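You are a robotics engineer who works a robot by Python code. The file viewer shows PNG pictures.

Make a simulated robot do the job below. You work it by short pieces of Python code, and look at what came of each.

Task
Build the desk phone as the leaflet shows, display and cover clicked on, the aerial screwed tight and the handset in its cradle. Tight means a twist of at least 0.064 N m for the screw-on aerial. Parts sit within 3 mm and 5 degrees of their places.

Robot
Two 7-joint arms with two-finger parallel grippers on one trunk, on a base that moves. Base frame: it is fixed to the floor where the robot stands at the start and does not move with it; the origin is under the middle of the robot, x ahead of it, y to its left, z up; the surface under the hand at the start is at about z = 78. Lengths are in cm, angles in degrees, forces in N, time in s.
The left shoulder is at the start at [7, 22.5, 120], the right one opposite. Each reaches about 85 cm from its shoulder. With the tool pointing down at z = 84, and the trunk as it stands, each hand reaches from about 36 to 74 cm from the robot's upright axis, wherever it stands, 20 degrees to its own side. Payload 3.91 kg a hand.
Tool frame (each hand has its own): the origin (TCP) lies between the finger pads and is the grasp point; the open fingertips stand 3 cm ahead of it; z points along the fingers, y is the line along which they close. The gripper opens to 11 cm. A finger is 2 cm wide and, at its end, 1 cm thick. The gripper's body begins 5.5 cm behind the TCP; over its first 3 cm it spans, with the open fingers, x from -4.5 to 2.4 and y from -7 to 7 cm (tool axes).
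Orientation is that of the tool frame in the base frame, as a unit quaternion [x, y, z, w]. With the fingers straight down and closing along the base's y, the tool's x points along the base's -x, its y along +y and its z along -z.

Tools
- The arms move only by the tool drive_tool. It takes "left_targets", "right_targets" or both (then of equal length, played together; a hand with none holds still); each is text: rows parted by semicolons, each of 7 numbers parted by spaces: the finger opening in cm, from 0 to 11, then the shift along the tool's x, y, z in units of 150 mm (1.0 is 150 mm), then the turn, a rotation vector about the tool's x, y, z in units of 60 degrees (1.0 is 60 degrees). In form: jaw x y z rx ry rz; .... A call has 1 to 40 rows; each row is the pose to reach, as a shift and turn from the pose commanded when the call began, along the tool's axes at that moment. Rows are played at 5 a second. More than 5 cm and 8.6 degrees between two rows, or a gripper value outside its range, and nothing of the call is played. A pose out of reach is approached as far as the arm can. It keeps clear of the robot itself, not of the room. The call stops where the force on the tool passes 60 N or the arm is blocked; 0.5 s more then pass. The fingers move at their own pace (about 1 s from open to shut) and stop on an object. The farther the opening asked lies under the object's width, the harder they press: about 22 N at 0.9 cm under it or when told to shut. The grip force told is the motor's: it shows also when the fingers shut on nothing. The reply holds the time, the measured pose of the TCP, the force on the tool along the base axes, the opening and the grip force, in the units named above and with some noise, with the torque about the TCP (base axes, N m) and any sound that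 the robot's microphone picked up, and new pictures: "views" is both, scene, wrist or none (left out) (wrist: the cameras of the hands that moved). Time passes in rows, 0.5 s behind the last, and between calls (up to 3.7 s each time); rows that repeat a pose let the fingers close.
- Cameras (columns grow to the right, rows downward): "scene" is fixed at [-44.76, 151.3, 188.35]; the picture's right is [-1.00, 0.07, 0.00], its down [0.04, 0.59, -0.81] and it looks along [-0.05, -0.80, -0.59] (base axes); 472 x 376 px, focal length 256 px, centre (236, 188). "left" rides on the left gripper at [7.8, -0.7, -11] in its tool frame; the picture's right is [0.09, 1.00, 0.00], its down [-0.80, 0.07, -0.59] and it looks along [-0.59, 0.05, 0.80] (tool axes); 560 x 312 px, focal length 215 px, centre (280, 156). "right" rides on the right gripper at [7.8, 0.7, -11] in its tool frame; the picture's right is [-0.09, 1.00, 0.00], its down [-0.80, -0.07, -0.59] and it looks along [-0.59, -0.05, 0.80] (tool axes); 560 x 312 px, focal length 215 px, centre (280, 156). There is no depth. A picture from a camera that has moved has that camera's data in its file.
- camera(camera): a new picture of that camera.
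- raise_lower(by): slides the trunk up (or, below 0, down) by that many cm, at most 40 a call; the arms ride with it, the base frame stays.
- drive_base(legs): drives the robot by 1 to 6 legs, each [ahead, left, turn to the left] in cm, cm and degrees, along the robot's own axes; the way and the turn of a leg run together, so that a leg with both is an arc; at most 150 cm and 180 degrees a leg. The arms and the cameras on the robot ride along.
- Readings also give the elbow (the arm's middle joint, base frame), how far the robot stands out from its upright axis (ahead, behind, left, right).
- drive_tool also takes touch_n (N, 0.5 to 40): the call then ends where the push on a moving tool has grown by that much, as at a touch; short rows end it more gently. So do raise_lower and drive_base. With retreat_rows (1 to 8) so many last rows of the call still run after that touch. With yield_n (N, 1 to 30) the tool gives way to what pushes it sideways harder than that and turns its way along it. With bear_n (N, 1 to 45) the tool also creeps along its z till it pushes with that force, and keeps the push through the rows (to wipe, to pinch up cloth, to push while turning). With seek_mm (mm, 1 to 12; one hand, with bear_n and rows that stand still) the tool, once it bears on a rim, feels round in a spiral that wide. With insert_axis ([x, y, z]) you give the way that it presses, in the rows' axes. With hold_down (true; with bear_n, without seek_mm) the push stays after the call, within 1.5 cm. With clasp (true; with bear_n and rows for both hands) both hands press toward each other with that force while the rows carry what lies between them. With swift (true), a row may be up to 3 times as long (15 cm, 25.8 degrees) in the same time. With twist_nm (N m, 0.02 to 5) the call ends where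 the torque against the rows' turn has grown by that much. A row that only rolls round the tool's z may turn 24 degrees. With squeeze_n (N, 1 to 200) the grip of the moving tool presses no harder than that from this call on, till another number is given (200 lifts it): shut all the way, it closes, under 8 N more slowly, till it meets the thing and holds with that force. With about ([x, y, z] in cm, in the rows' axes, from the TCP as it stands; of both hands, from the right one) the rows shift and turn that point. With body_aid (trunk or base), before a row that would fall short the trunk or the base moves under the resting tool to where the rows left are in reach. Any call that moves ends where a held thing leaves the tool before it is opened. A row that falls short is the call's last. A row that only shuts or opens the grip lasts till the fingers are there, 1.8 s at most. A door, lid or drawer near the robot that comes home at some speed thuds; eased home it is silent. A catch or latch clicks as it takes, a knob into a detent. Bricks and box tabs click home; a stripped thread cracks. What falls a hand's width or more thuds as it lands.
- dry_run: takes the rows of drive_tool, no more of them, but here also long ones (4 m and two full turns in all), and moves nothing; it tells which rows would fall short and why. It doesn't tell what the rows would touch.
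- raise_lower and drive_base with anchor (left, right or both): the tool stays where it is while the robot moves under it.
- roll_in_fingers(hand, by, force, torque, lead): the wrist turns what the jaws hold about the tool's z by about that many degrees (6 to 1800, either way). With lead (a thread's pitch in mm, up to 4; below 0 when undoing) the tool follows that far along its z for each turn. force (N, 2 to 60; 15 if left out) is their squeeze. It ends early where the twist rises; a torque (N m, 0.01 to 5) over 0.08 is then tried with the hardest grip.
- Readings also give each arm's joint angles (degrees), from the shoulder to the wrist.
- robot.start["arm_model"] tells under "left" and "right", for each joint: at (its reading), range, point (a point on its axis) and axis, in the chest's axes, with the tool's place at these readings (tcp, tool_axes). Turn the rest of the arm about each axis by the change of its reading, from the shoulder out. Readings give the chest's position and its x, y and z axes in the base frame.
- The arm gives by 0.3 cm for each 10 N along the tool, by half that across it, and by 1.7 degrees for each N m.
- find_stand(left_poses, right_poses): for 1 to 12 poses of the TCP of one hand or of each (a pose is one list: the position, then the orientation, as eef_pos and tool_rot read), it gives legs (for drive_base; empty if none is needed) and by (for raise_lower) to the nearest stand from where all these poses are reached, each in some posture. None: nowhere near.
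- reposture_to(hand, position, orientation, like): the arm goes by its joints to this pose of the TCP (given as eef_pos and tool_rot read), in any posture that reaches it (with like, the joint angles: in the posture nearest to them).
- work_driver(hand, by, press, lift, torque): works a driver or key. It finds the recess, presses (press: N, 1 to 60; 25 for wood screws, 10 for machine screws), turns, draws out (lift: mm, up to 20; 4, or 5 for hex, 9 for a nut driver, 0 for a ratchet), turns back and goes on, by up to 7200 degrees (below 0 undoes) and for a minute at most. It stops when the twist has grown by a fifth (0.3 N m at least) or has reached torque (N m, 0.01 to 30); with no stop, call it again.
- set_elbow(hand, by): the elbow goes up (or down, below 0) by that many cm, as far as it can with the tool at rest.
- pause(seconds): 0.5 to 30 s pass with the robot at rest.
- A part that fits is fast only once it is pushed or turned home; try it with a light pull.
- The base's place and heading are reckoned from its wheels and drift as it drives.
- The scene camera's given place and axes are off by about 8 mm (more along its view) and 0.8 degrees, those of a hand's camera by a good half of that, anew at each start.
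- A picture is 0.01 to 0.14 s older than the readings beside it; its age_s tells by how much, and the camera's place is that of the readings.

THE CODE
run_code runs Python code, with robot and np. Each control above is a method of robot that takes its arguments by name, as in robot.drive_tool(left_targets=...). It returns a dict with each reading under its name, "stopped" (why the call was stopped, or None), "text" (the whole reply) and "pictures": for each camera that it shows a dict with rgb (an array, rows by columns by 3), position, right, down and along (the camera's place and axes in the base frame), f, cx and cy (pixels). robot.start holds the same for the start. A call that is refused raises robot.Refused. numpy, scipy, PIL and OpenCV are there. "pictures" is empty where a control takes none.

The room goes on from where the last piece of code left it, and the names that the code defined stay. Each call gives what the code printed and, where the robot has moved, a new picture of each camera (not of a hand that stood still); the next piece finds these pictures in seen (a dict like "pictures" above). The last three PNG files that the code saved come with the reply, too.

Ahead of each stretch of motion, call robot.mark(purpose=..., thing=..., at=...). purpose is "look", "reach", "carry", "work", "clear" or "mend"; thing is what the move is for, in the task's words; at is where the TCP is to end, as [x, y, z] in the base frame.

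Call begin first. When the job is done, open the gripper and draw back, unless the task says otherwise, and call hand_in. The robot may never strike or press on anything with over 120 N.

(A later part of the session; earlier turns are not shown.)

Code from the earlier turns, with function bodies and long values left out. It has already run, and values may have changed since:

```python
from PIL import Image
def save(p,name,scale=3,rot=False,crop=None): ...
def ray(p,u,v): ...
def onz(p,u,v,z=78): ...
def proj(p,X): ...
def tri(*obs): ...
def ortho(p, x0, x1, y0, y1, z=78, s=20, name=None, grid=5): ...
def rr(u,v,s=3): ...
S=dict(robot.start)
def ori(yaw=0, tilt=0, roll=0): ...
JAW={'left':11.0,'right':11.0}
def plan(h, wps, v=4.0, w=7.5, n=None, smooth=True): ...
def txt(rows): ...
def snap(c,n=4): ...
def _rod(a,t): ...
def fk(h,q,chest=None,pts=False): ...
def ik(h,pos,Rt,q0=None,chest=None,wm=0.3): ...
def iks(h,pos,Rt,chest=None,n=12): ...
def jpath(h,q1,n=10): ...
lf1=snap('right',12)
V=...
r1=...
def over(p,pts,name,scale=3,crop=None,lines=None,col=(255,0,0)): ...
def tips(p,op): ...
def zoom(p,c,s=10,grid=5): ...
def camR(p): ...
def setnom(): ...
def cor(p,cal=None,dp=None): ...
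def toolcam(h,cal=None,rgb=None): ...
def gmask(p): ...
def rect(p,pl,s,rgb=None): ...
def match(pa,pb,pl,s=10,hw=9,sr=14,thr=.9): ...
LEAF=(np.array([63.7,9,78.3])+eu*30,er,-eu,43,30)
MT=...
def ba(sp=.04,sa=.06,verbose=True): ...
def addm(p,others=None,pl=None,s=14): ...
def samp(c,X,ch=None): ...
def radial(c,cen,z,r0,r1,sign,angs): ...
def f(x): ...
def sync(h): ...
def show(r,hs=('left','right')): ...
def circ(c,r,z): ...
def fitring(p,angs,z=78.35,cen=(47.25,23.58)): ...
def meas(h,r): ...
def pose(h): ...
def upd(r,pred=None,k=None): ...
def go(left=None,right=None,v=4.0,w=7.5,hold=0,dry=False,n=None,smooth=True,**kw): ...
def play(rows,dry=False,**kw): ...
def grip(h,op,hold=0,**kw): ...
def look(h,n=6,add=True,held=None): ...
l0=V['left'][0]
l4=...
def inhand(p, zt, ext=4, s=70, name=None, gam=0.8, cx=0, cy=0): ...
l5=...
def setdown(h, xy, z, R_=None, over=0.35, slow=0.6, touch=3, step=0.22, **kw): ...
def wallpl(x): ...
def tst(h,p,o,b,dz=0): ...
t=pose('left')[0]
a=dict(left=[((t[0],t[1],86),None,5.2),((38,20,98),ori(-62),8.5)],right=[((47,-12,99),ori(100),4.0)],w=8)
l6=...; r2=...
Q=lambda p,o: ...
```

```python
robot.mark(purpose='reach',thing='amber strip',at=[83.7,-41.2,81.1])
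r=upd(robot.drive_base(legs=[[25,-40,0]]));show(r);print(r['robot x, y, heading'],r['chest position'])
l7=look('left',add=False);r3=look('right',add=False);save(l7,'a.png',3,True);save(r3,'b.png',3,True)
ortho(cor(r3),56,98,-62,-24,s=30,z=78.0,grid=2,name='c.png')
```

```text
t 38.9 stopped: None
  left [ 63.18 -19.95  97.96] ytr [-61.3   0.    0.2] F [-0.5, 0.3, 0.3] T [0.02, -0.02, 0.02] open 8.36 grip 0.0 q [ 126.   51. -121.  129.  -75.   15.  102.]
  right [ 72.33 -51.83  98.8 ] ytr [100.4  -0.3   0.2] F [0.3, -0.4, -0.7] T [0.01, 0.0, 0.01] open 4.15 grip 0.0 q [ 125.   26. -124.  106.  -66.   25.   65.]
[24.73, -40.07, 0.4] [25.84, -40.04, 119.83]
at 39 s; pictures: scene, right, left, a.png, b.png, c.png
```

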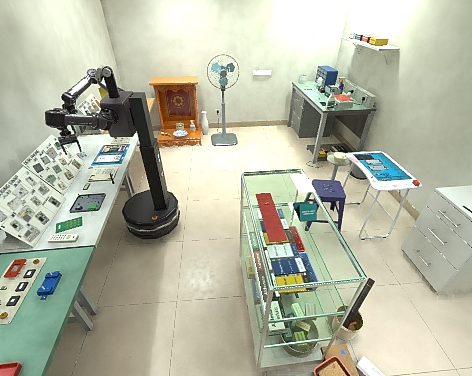

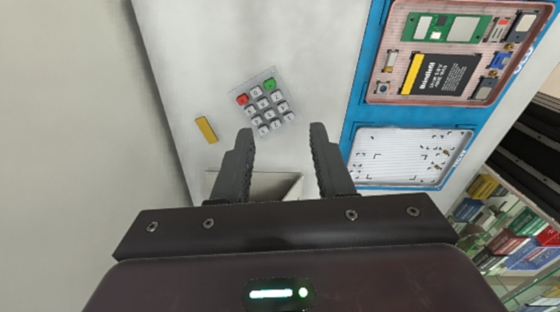

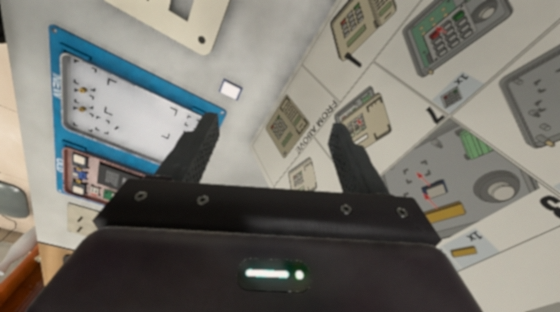

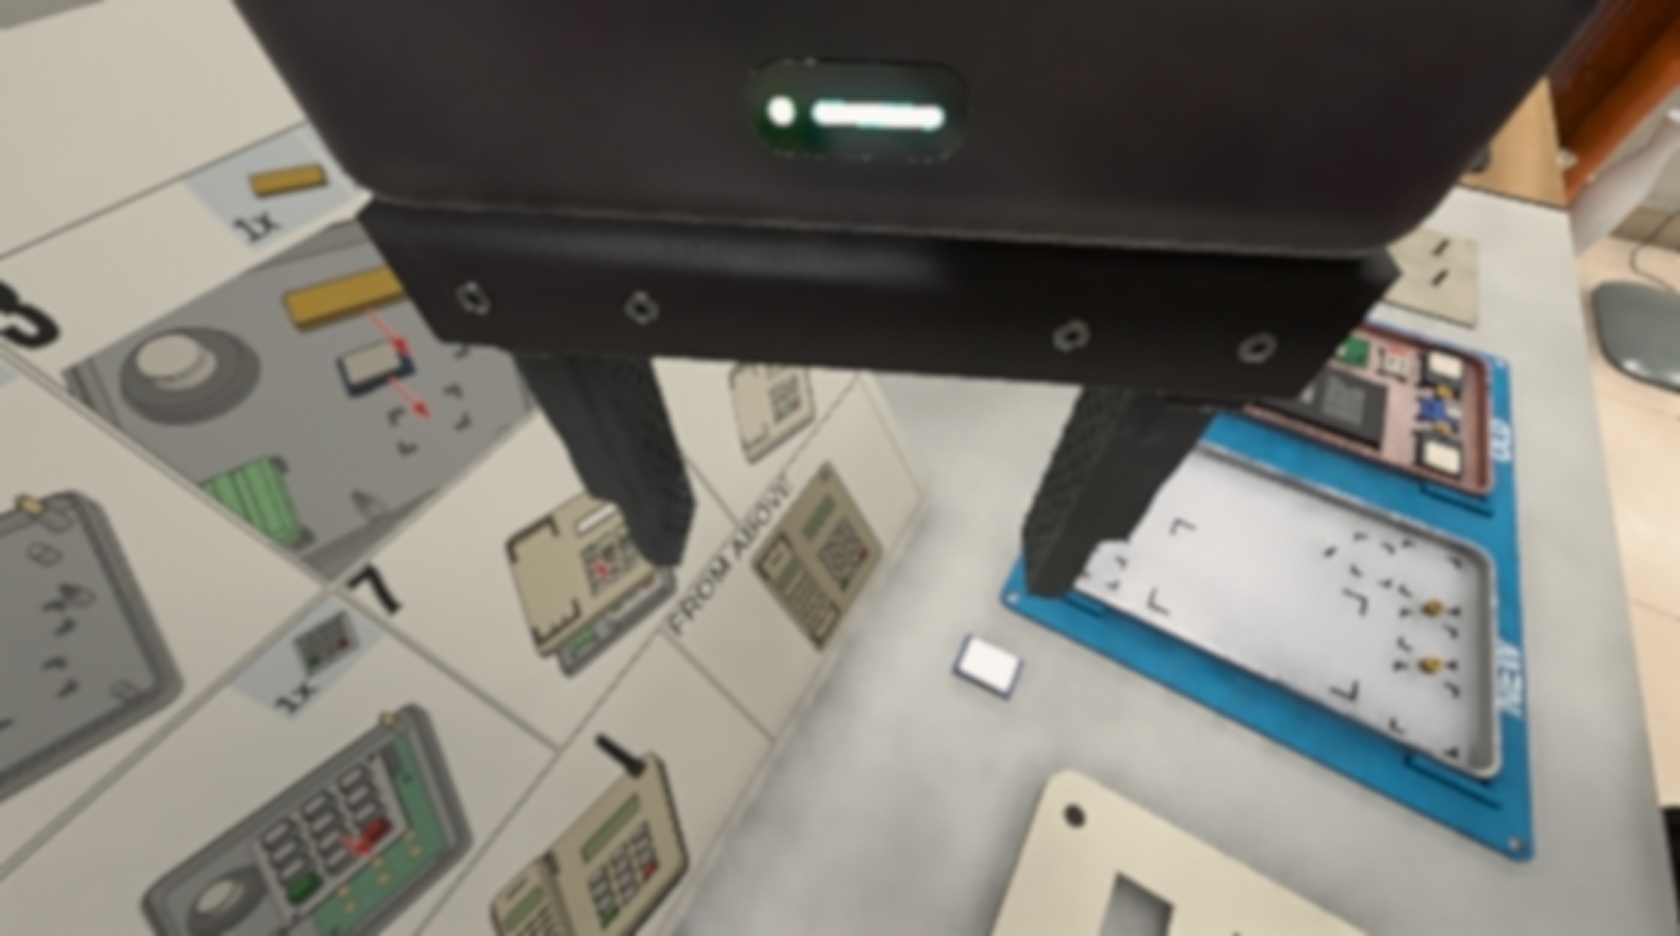

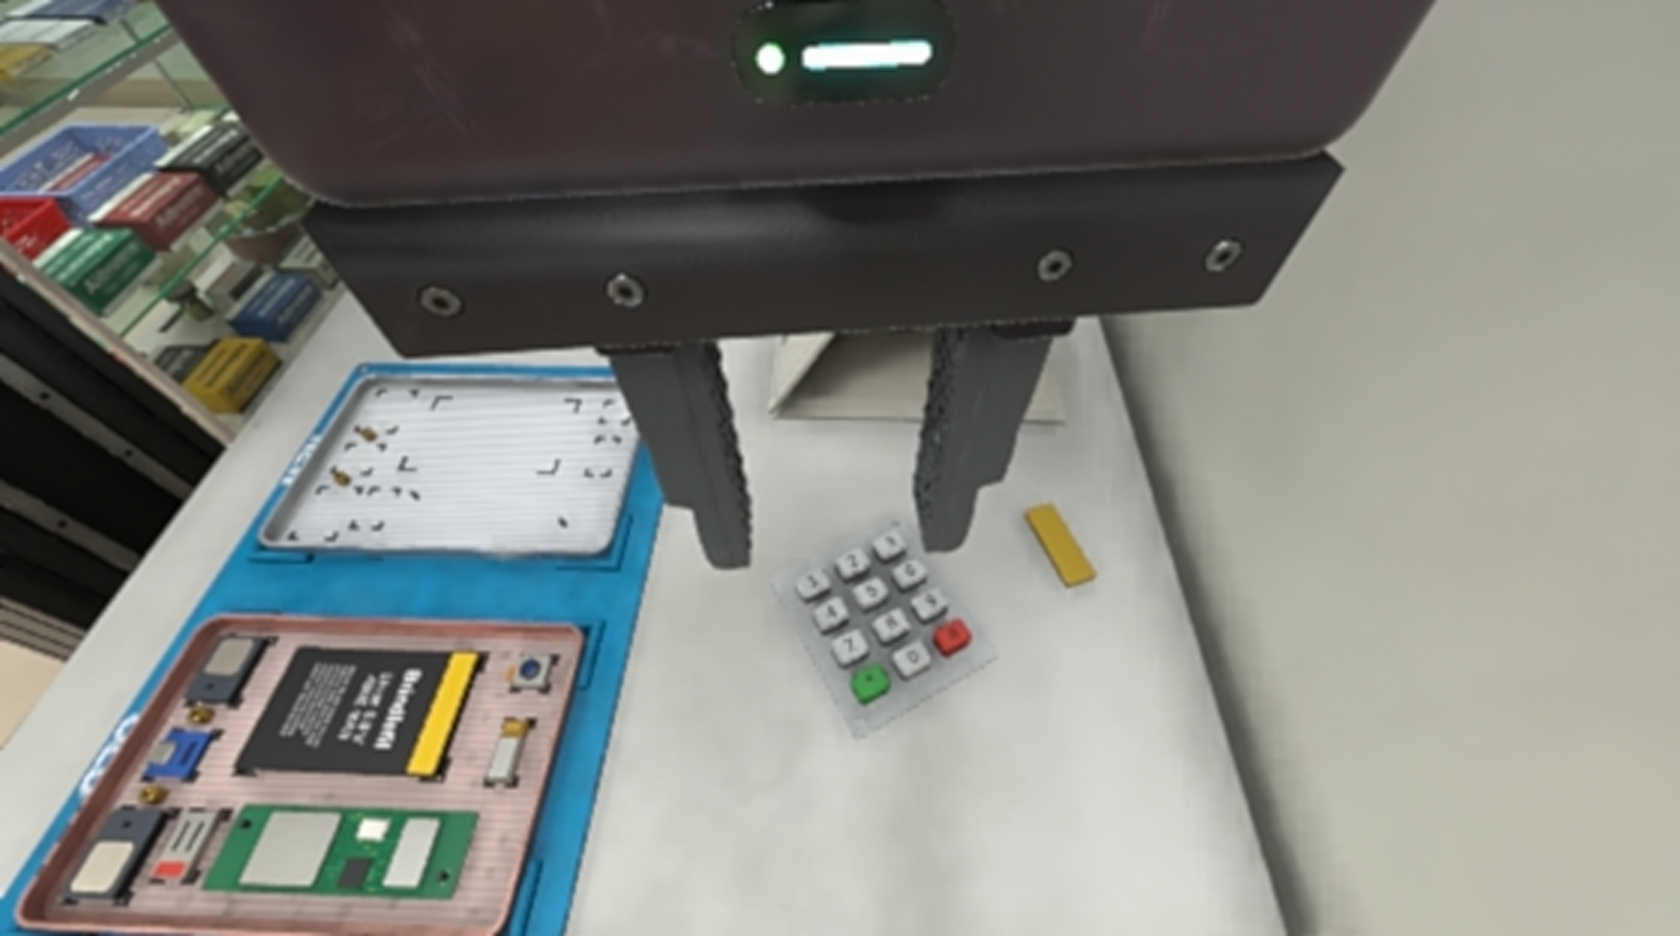

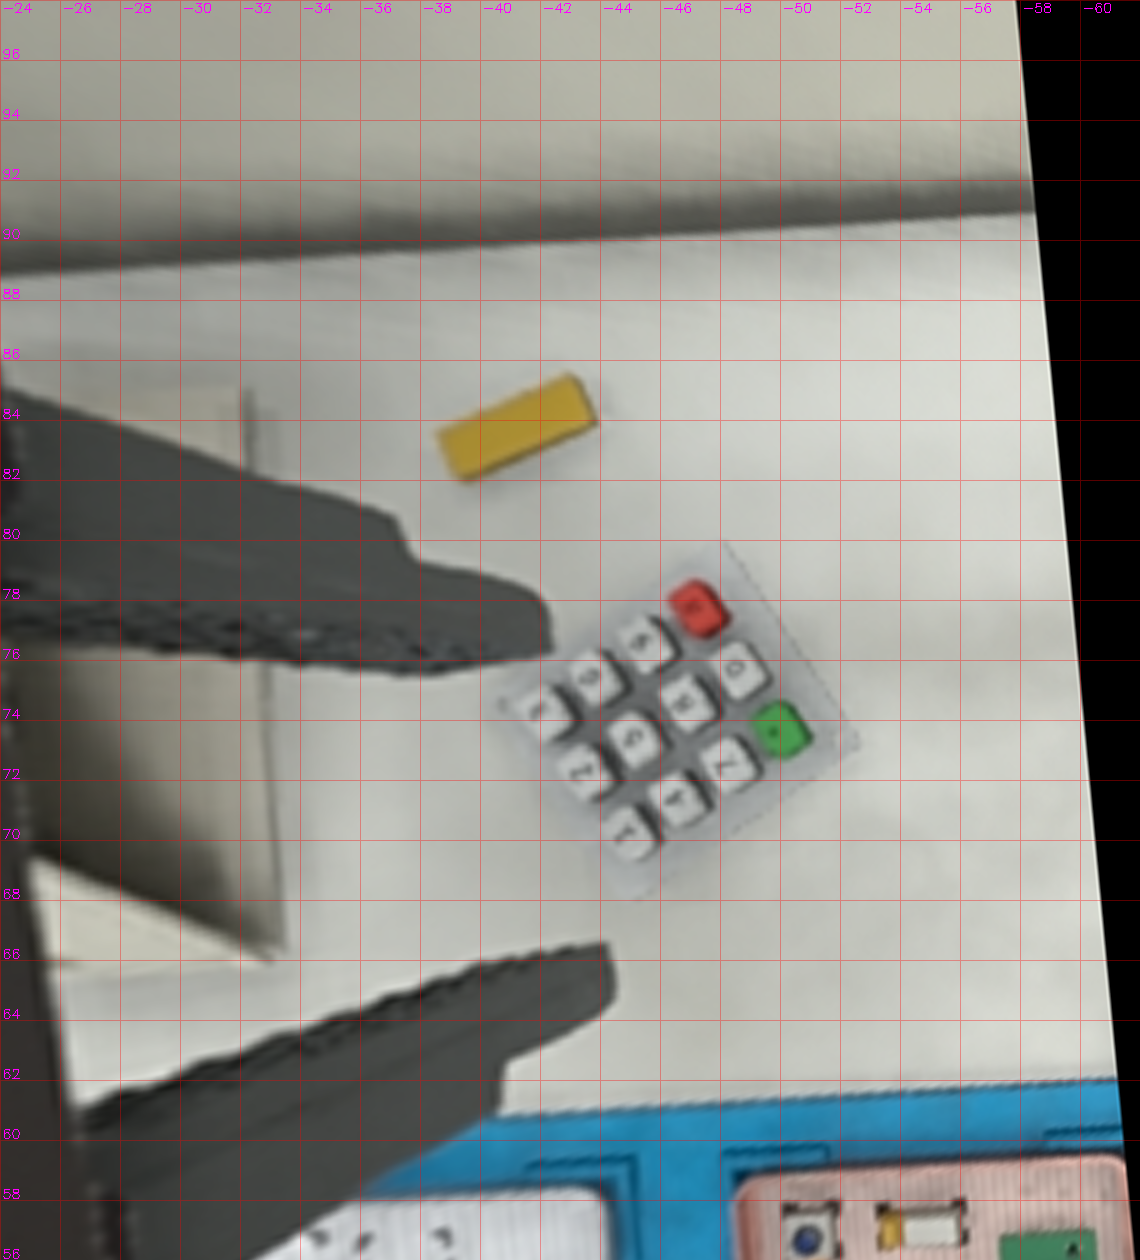

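```python
a=dict(right=[((80,-47,90),ori(110),3.4),((83.0,-43.5,85.5),ori(114.1),3.2)],v=3)
if go(**a,dry=True):
    go(**a)
    print(fk('right',S['right_joint angles'],pts=True))
    r4=look('right',add=False);save(r4,'b.png',3,True)
    ortho(cor(r4),68,94,-52,-28,s=45,z=78.0,grid=1,name='c.png')
    save(snap('scene',4),'a.png',10,crop=(30,70,150,180))
```

```text
8 rows: every row is in reach
t 40.9 stopped: None
  right [ 82.97 -43.49  85.52] ytr [114.1   0.1   0.1] F [0.8, 0.0, 0.3] T [-0.03, -0.01, 0.03] open 3.23 grip 0.1 q [ 100.    1. -128.   63.  -59.   26.   42.]
   meas-pred [-0.08  0.02  0.05] [0.05 0.31 0.13]
(array([ 82.56, -43.33,  85.75]), array([[ 0.41, -0.91, -0.  ],
       [-0.91, -0.41,  0.  ],
       [-0.  , -0.  , -1.  ]]), array([[ 32.4 , -55.29, 119.68],
       [ 32.44, -62.29, 119.68],
       [ 41.29, -62.42, 121.26],
       [ 62.21, -61.15, 123.72],
       [ 79.61, -42.06, 111.53],
       [ 82.56, -43.37, 104.75],
       [ 82.56, -43.36,  99.25]]))
at 41 s; pictures: scene, right, b.png, c.png, a.png
```

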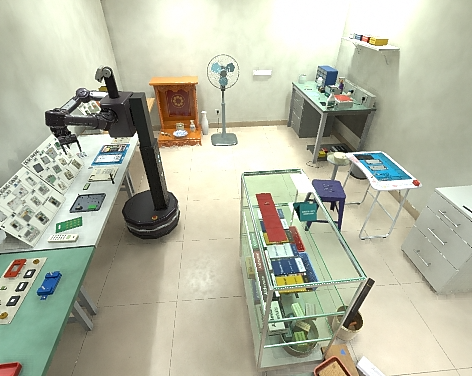

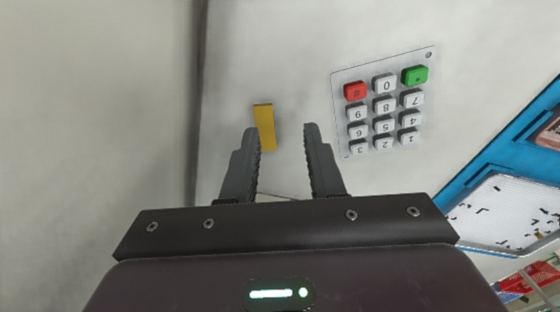

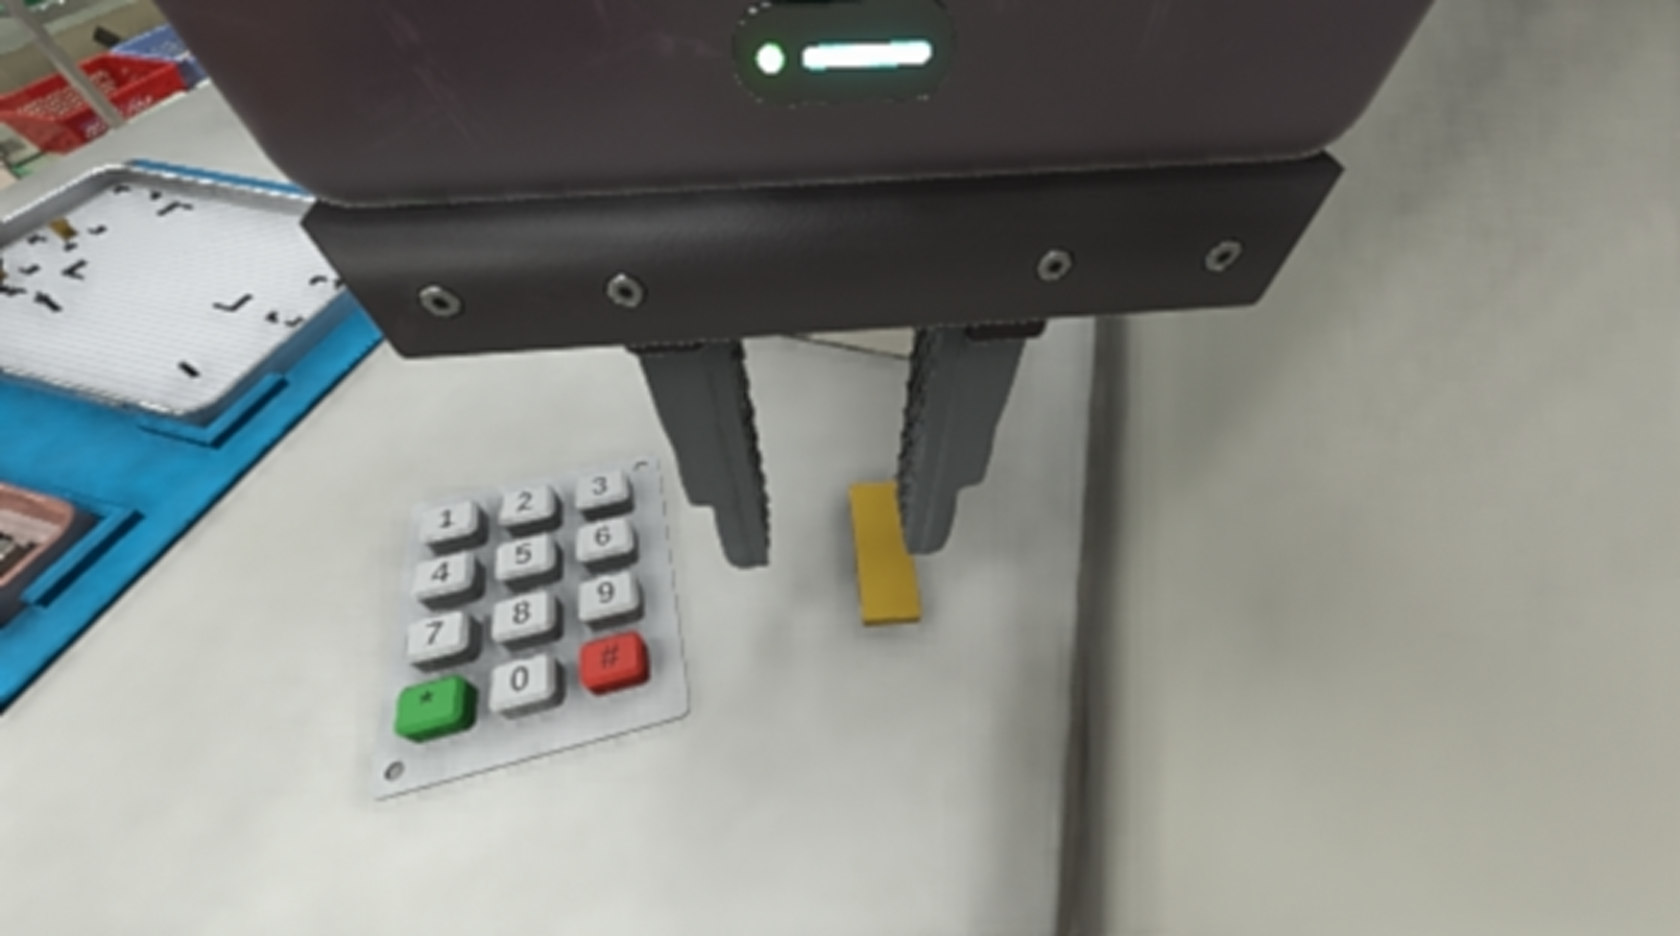

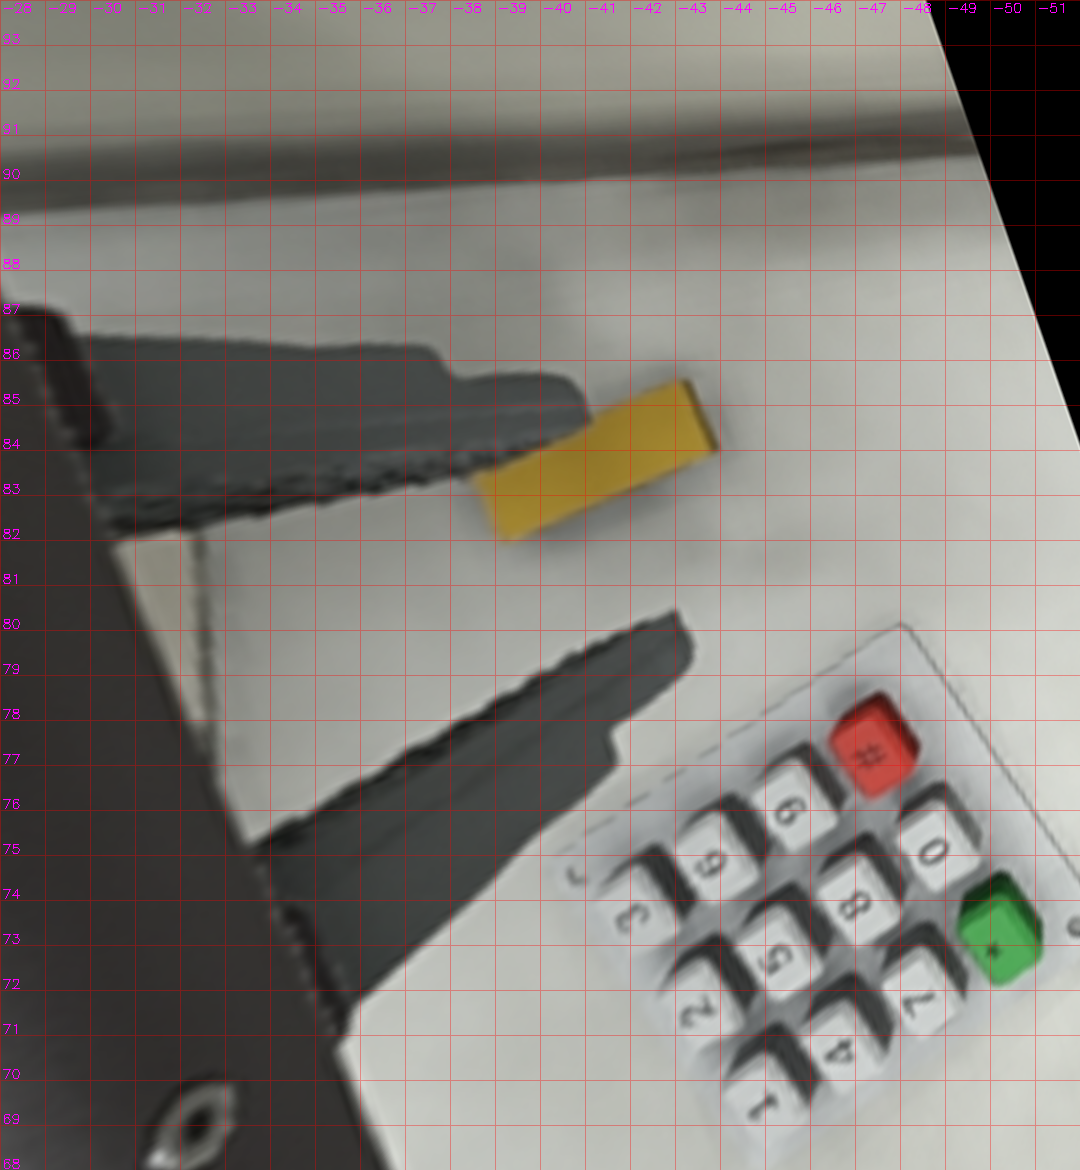

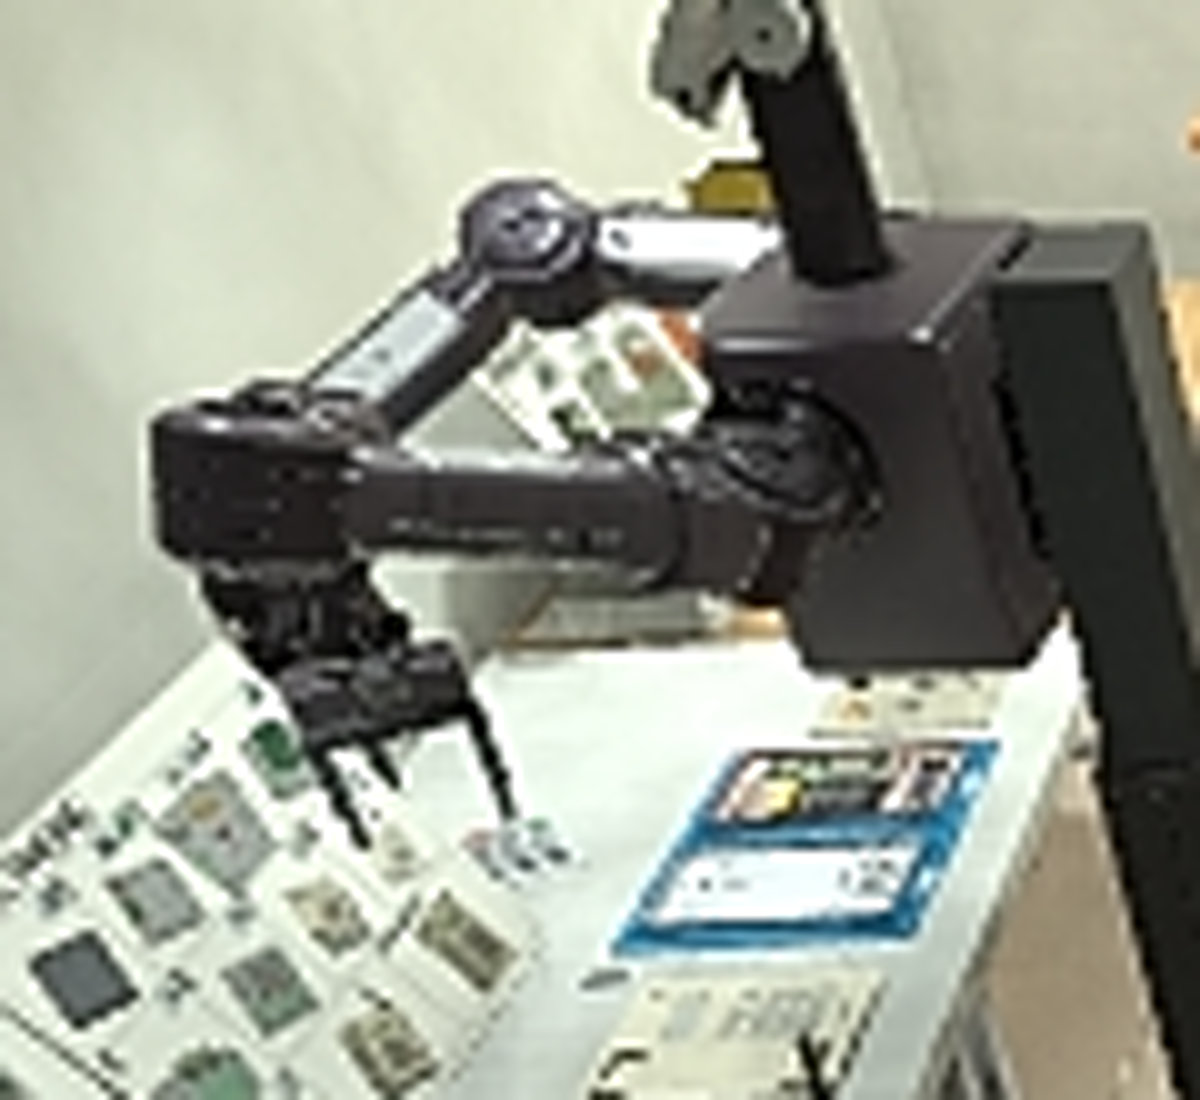

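```python
JAW['right']=2.9
r=setdown('right',(83.75,-41.37),81.0,ori(114.2),over=.2,slow=.6,touch=2.5,step=.16)
print(fk('right',S['right_joint angles'],pts=True)[2][4])
p=look('right',add=False);inhand(p,2.7,name='a.png')
```

```text
t 44.6 stopped: stopped in row 15 (right hand): the force on the tool changed by as much as was asked; the commanded pose now lies on the row's line, as far along as the tool got
  right [ 83.77 -41.32  81.04] ytr [114.2  -0.   -0.1] F [-0.5, 0.7, -0.3] T [0.04, -0.01, -0.02] open 2.96 grip 0.0 q [  91.   -5. -127.   50.  -60.   24.   37.]
  > stopped in row 15 (right hand): the force on the tool changed by as much as was asked; the commanded pose now lies on the row's line, as far along as the tool got
   meas-pred [ 0.06  0.14 -0.  ] [-0.07 -0.19  0.07]
[ 80.73 -39.77 107.23]
at 45 s; pictures: scene, right, a.png
```

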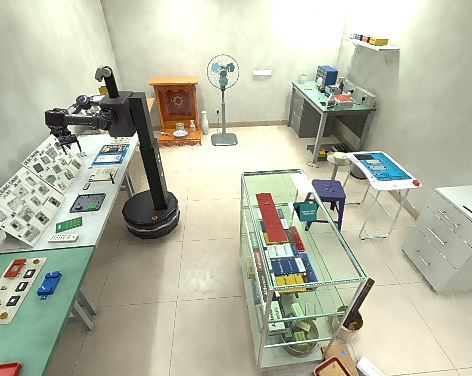

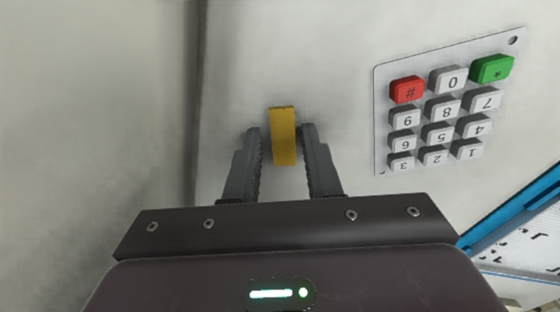

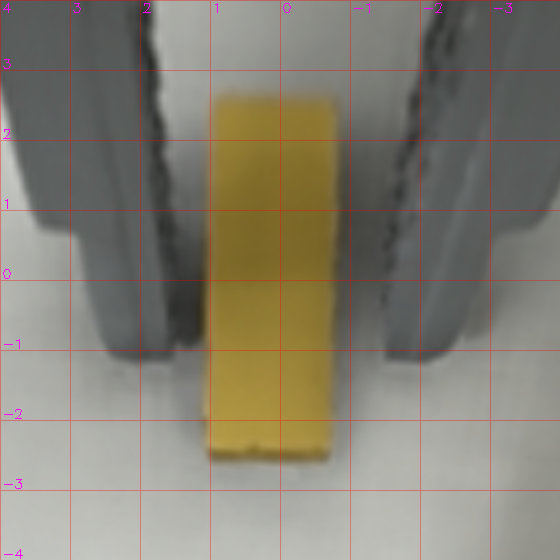

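```python
r5=p
r=play({'right':[[0,0,.08/15,-.06/15,0,0,0]]*2},squeeze_n=14)
ga=pose('right')
Image.fromarray(np.hstack([ortho(cor(q),67,81,-54,-39,s=38,z=78.12,grid=1) for q in(r3,r4,r5)])).save('a.png')
Image.fromarray(np.hstack([ortho(cor(q),67,81,-54,-39,s=38,z=79.1,grid=1) for q in(r3,r4,r5)])).save('b.png')
pa=look('right',add=False);inhand(pa,2.66,name='c.png')
```

```text
t 45.8 stopped: None
  right [ 83.74 -41.36  81.1 ] ytr [114.3  -0.1  -0. ] F [-0.6, 0.6, -0.2] T [0.01, -0.02, 0.02] open 1.74 grip 12.5 q [  91.   -5. -127.   50.  -60.   24.   37.]
   meas-pred [ 0.12 -0.02 -0.  ] [-0.12  0.06  0.08]
at 46 s; pictures: scene, right, a.png, b.png, c.png
```

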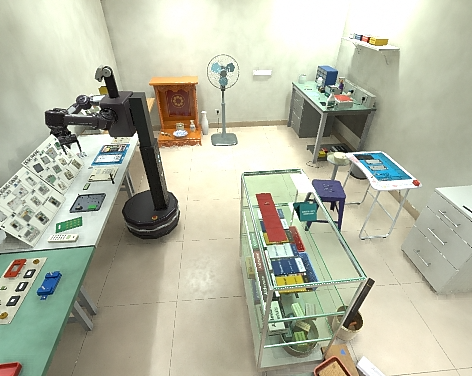

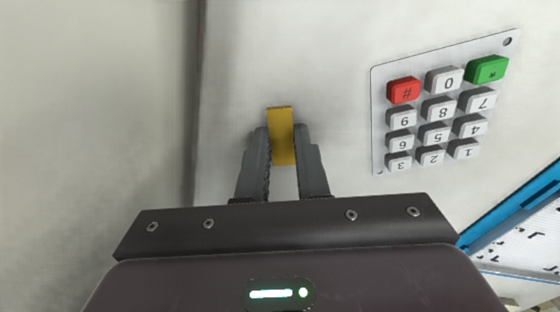

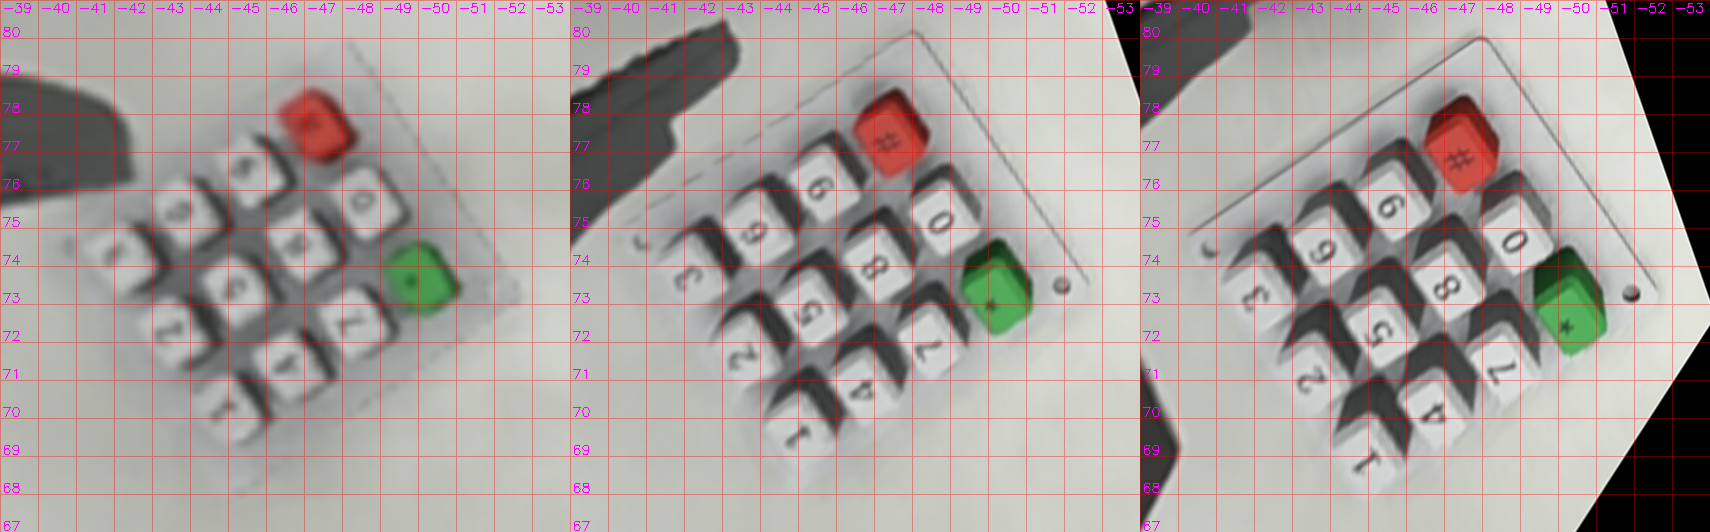

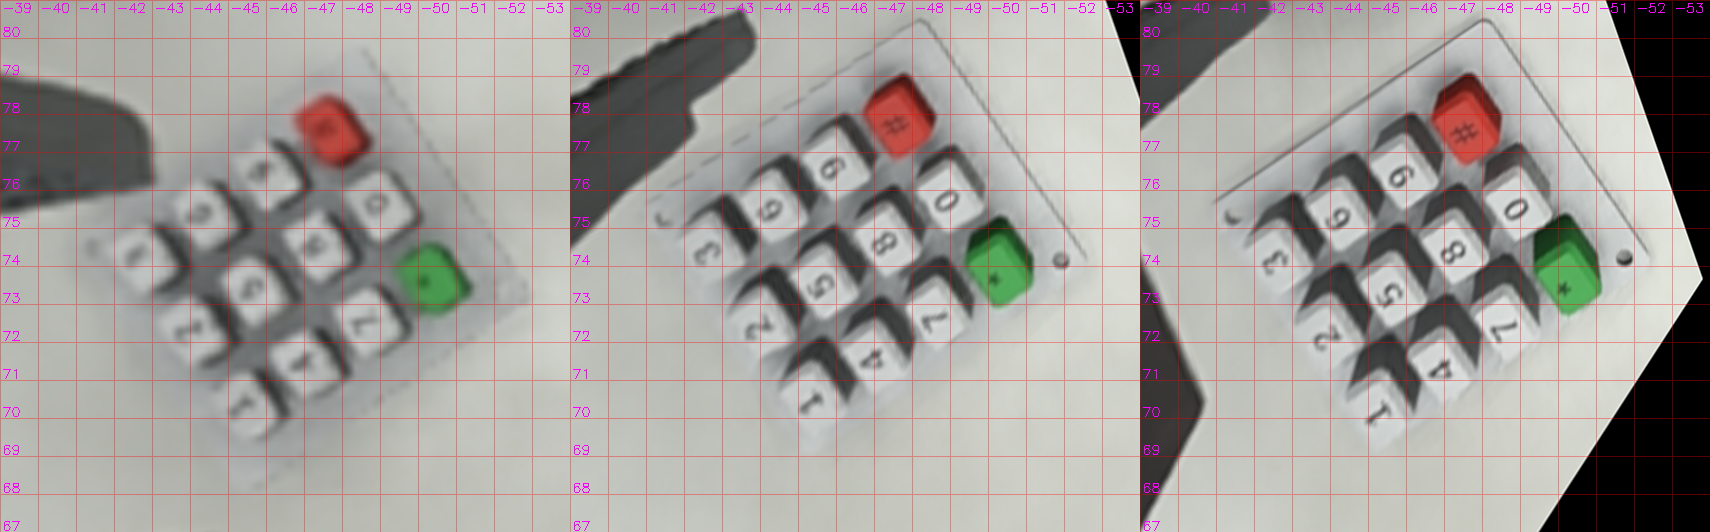

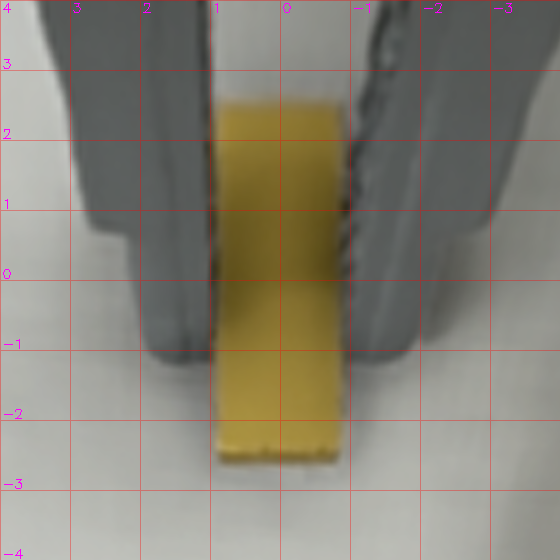

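```python
robot.mark(purpose='carry',thing='amber strip',at=[65,-68,95])
go(right=[((83.5,-41.8,83.5),),((80,-49,89),ori(109))],v=3)
p=look('right',add=False);inhand(p,2.66,name='c.png')
a=dict(right=[((65,-68,95),ori(93))],left=[((67,-39,96),ori(-58),8.2),((73,-45.5,90),ori(-56.2)),((74,-46.4,85.5),None,8.0)],v=4)
if S['right_opening']>1.5 and go(**a,dry=True):
    robot.mark(purpose='reach',thing='keypad',at=[74,-46.4,81.4])
    go(**a)
    l8=look('left',add=False);save(l8,'a.png',3,True)
    Image.fromarray(np.hstack([ortho(cor(l8),67,81,-54,-39,s=55,z=z,grid=1) for z in(78.12,79.1)])).save('b.png')
```

```text
t 47.5 stopped: None
  right [ 80.   -48.99  88.97] ytr [109.   -0.   -0.1] F [0.3, 0.1, -0.2] T [0.0, -0.02, 0.0] open 1.74 grip 12.6 q [ 104.   16. -121.   80.  -66.   17.   45.]
   meas-pred [-0.01  0.02 -0.1 ] [ 0.02 -0.17 -0.09]
11 rows: every row is in reach
t 51.1 stopped: None
  left [ 73.9  -46.41  85.5 ] ytr [-56.3  -0.    0.1] F [-0.5, -0.1, -0.3] T [0.02, 0.03, 0.02] open 8.07 grip 0.0 q [ 100.   -7. -121.   74.  -62.   18.  116.]
  right [ 64.99 -67.99  94.98] ytr [93.1  0.1  0.1] F [0.8, -0.8, -0.3] T [-0.02, 0.0, -0.01] open 1.74 grip 12.5 q [ 122.   64. -123.  123.  -79.    9.   52.]
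   meas-pred [-0.29 -0.04  0.  ] [ 0.3  -0.22 -0.34]
   meas-pred [-0.04  0.02 -0.07] [0.22 0.3  0.18]
at 51 s; pictures: scene, right, left, c.png, a.png, b.png
```

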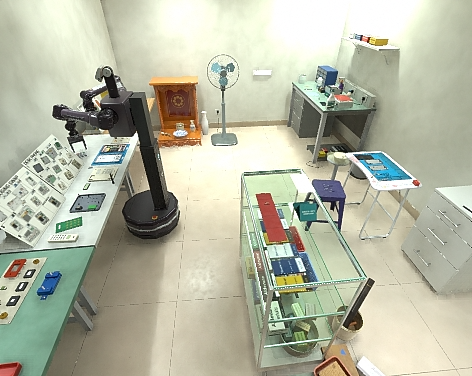

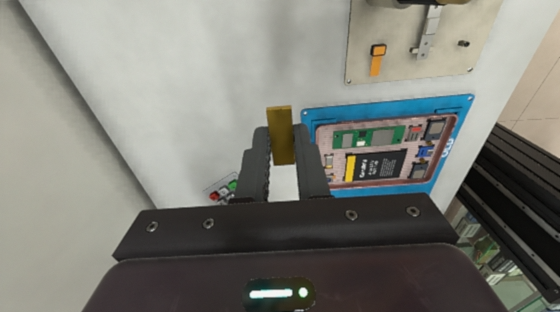

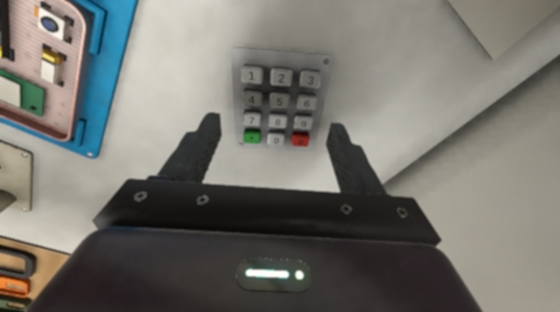

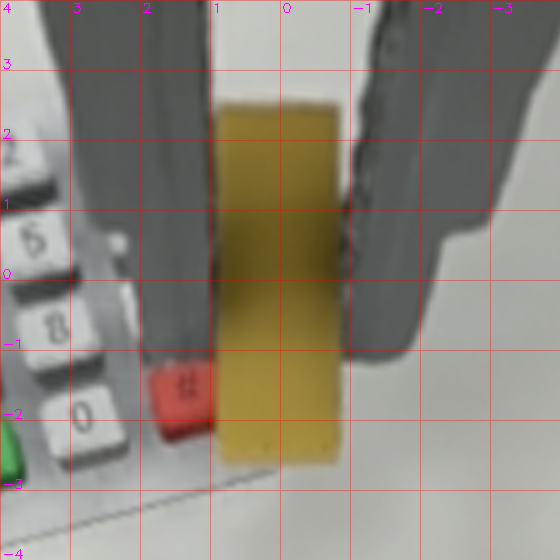

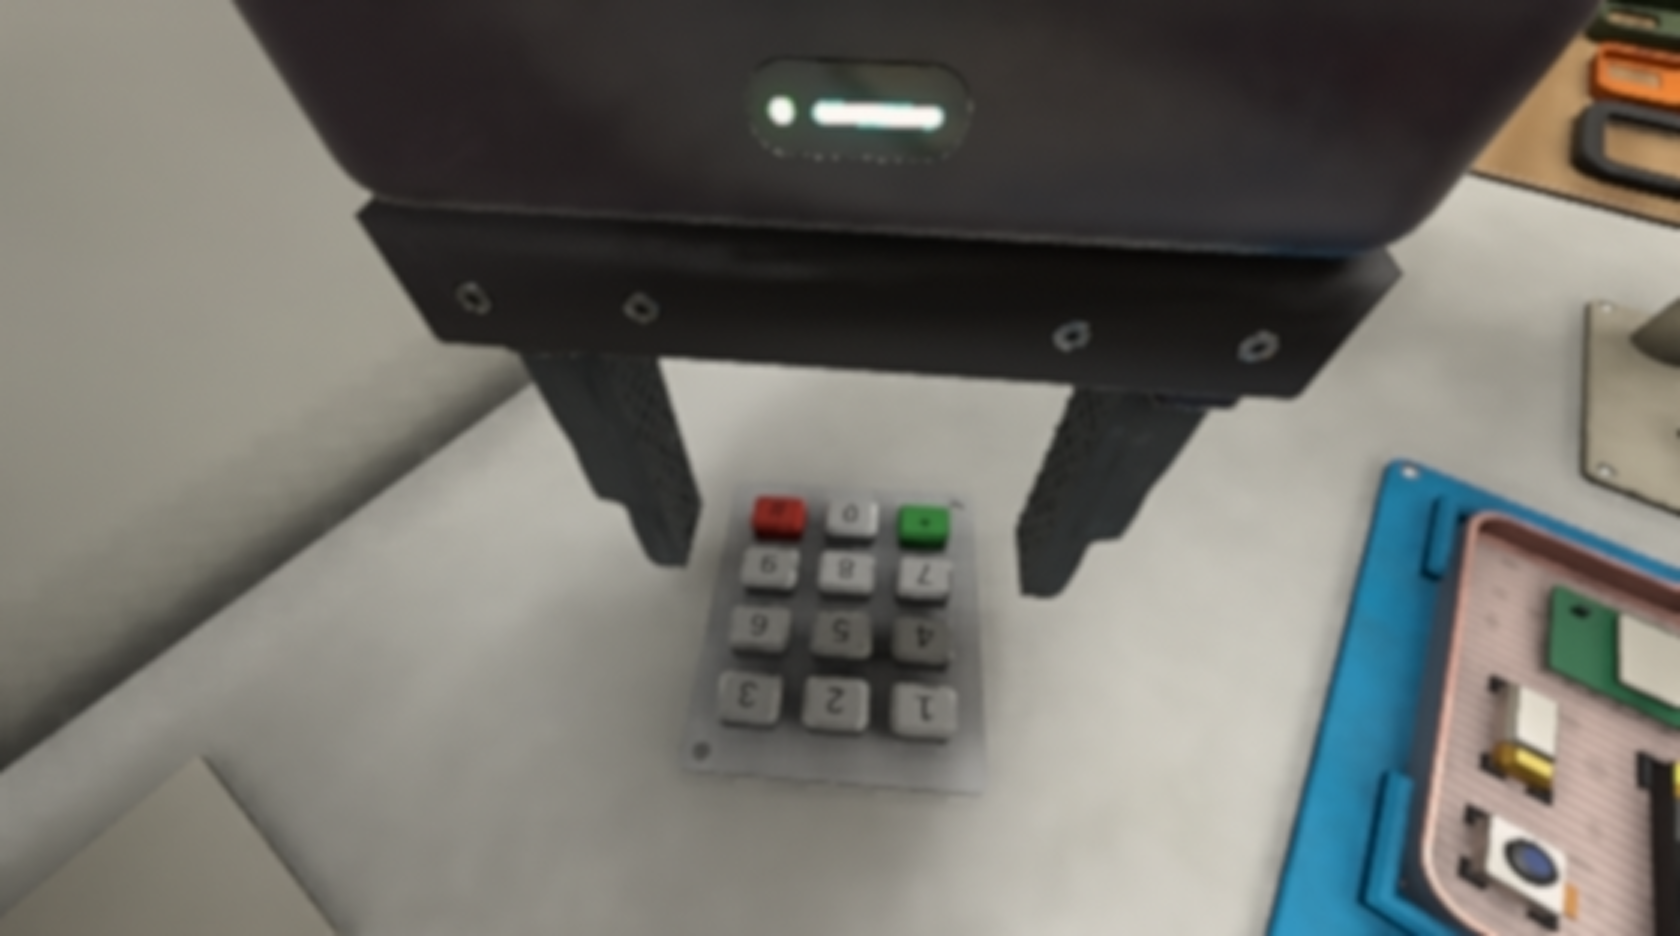

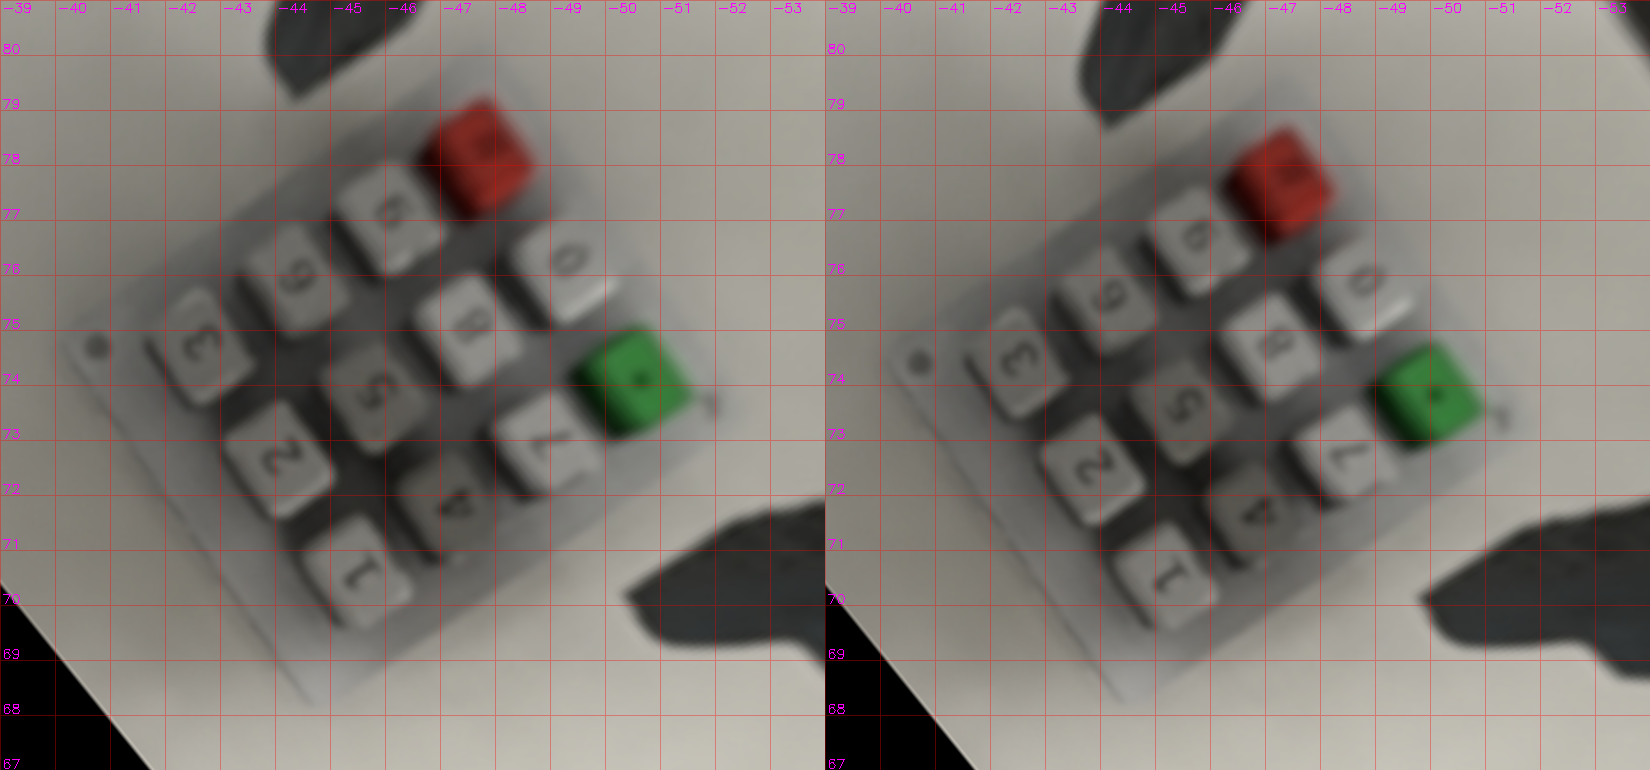

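```python
r=go(left=[((74.1,-46.35,83.2),ori(-56.2)),((74.1,-46.35,81.35),None,7.6)],v=2,touch_n=5)
if not r['stopped']:
    r=grip('left',0,squeeze_n=14)
    gk=pose('left');pk=look('left',add=False)
    Image.fromarray(np.hstack([inhand(pk,3.23,6,60),inhand(pk,2.3,6,60)])).save('a.png')
    if 6<r['left_opening']<6.9:
        robot.mark(purpose='carry',thing='keypad',at=[64,-40,96])
        go(left=[((74.0,-46.35,84.5),),((66,-42,93),ori(-62))],v=3)
        pk2=look('left',add=False)
        Image.fromarray(np.hstack([inhand(pk2,3.23,6,60),inhand(pk2,2.3,6,60)])).save('b.png')
```

```text
t 53.1 stopped: None
  left [ 74.06 -46.34  81.33] ytr [-56.2  -0.    0. ] F [0.5, -0.5, 0.7] T [-0.01, 0.0, 0.02] open 7.65 grip 0.0 q [  95.   -8. -123.   70.  -59.   16.  114.]
   meas-pred [-0.1   0.02 -0.07] [0.12 0.   0.05]
t 54.1 stopped: None
  left [ 74.04 -46.34  81.36] ytr [-56.2  -0.   -0.1] F [-0.5, 0.0, -0.3] T [0.04, 0.0, -0.01] open 6.45 grip 12.4 q [  95.   -8. -123.   70.  -59.   16.  114.]
  > left_mean force: [0.08, -0.07, 0.46]
   meas-pred [-0.06  0.02  0.1 ] [-0.21  0.13  0.02]
t 56.0 stopped: None
  left [ 66.02 -42.02  92.99] ytr [-62.   0.  -0.] F [0.4, 0.9, -0.3] T [-0.01, 0.0, -0.02] open 6.45 grip 11.9 q [ 110.    8. -112.  103.  -67.   15.  122.]
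   meas-pred [ 0.05 -0.06 -0.02] [-0.12  0.07  0.09]
at 56 s; pictures: scene, left, a.png, b.png
```

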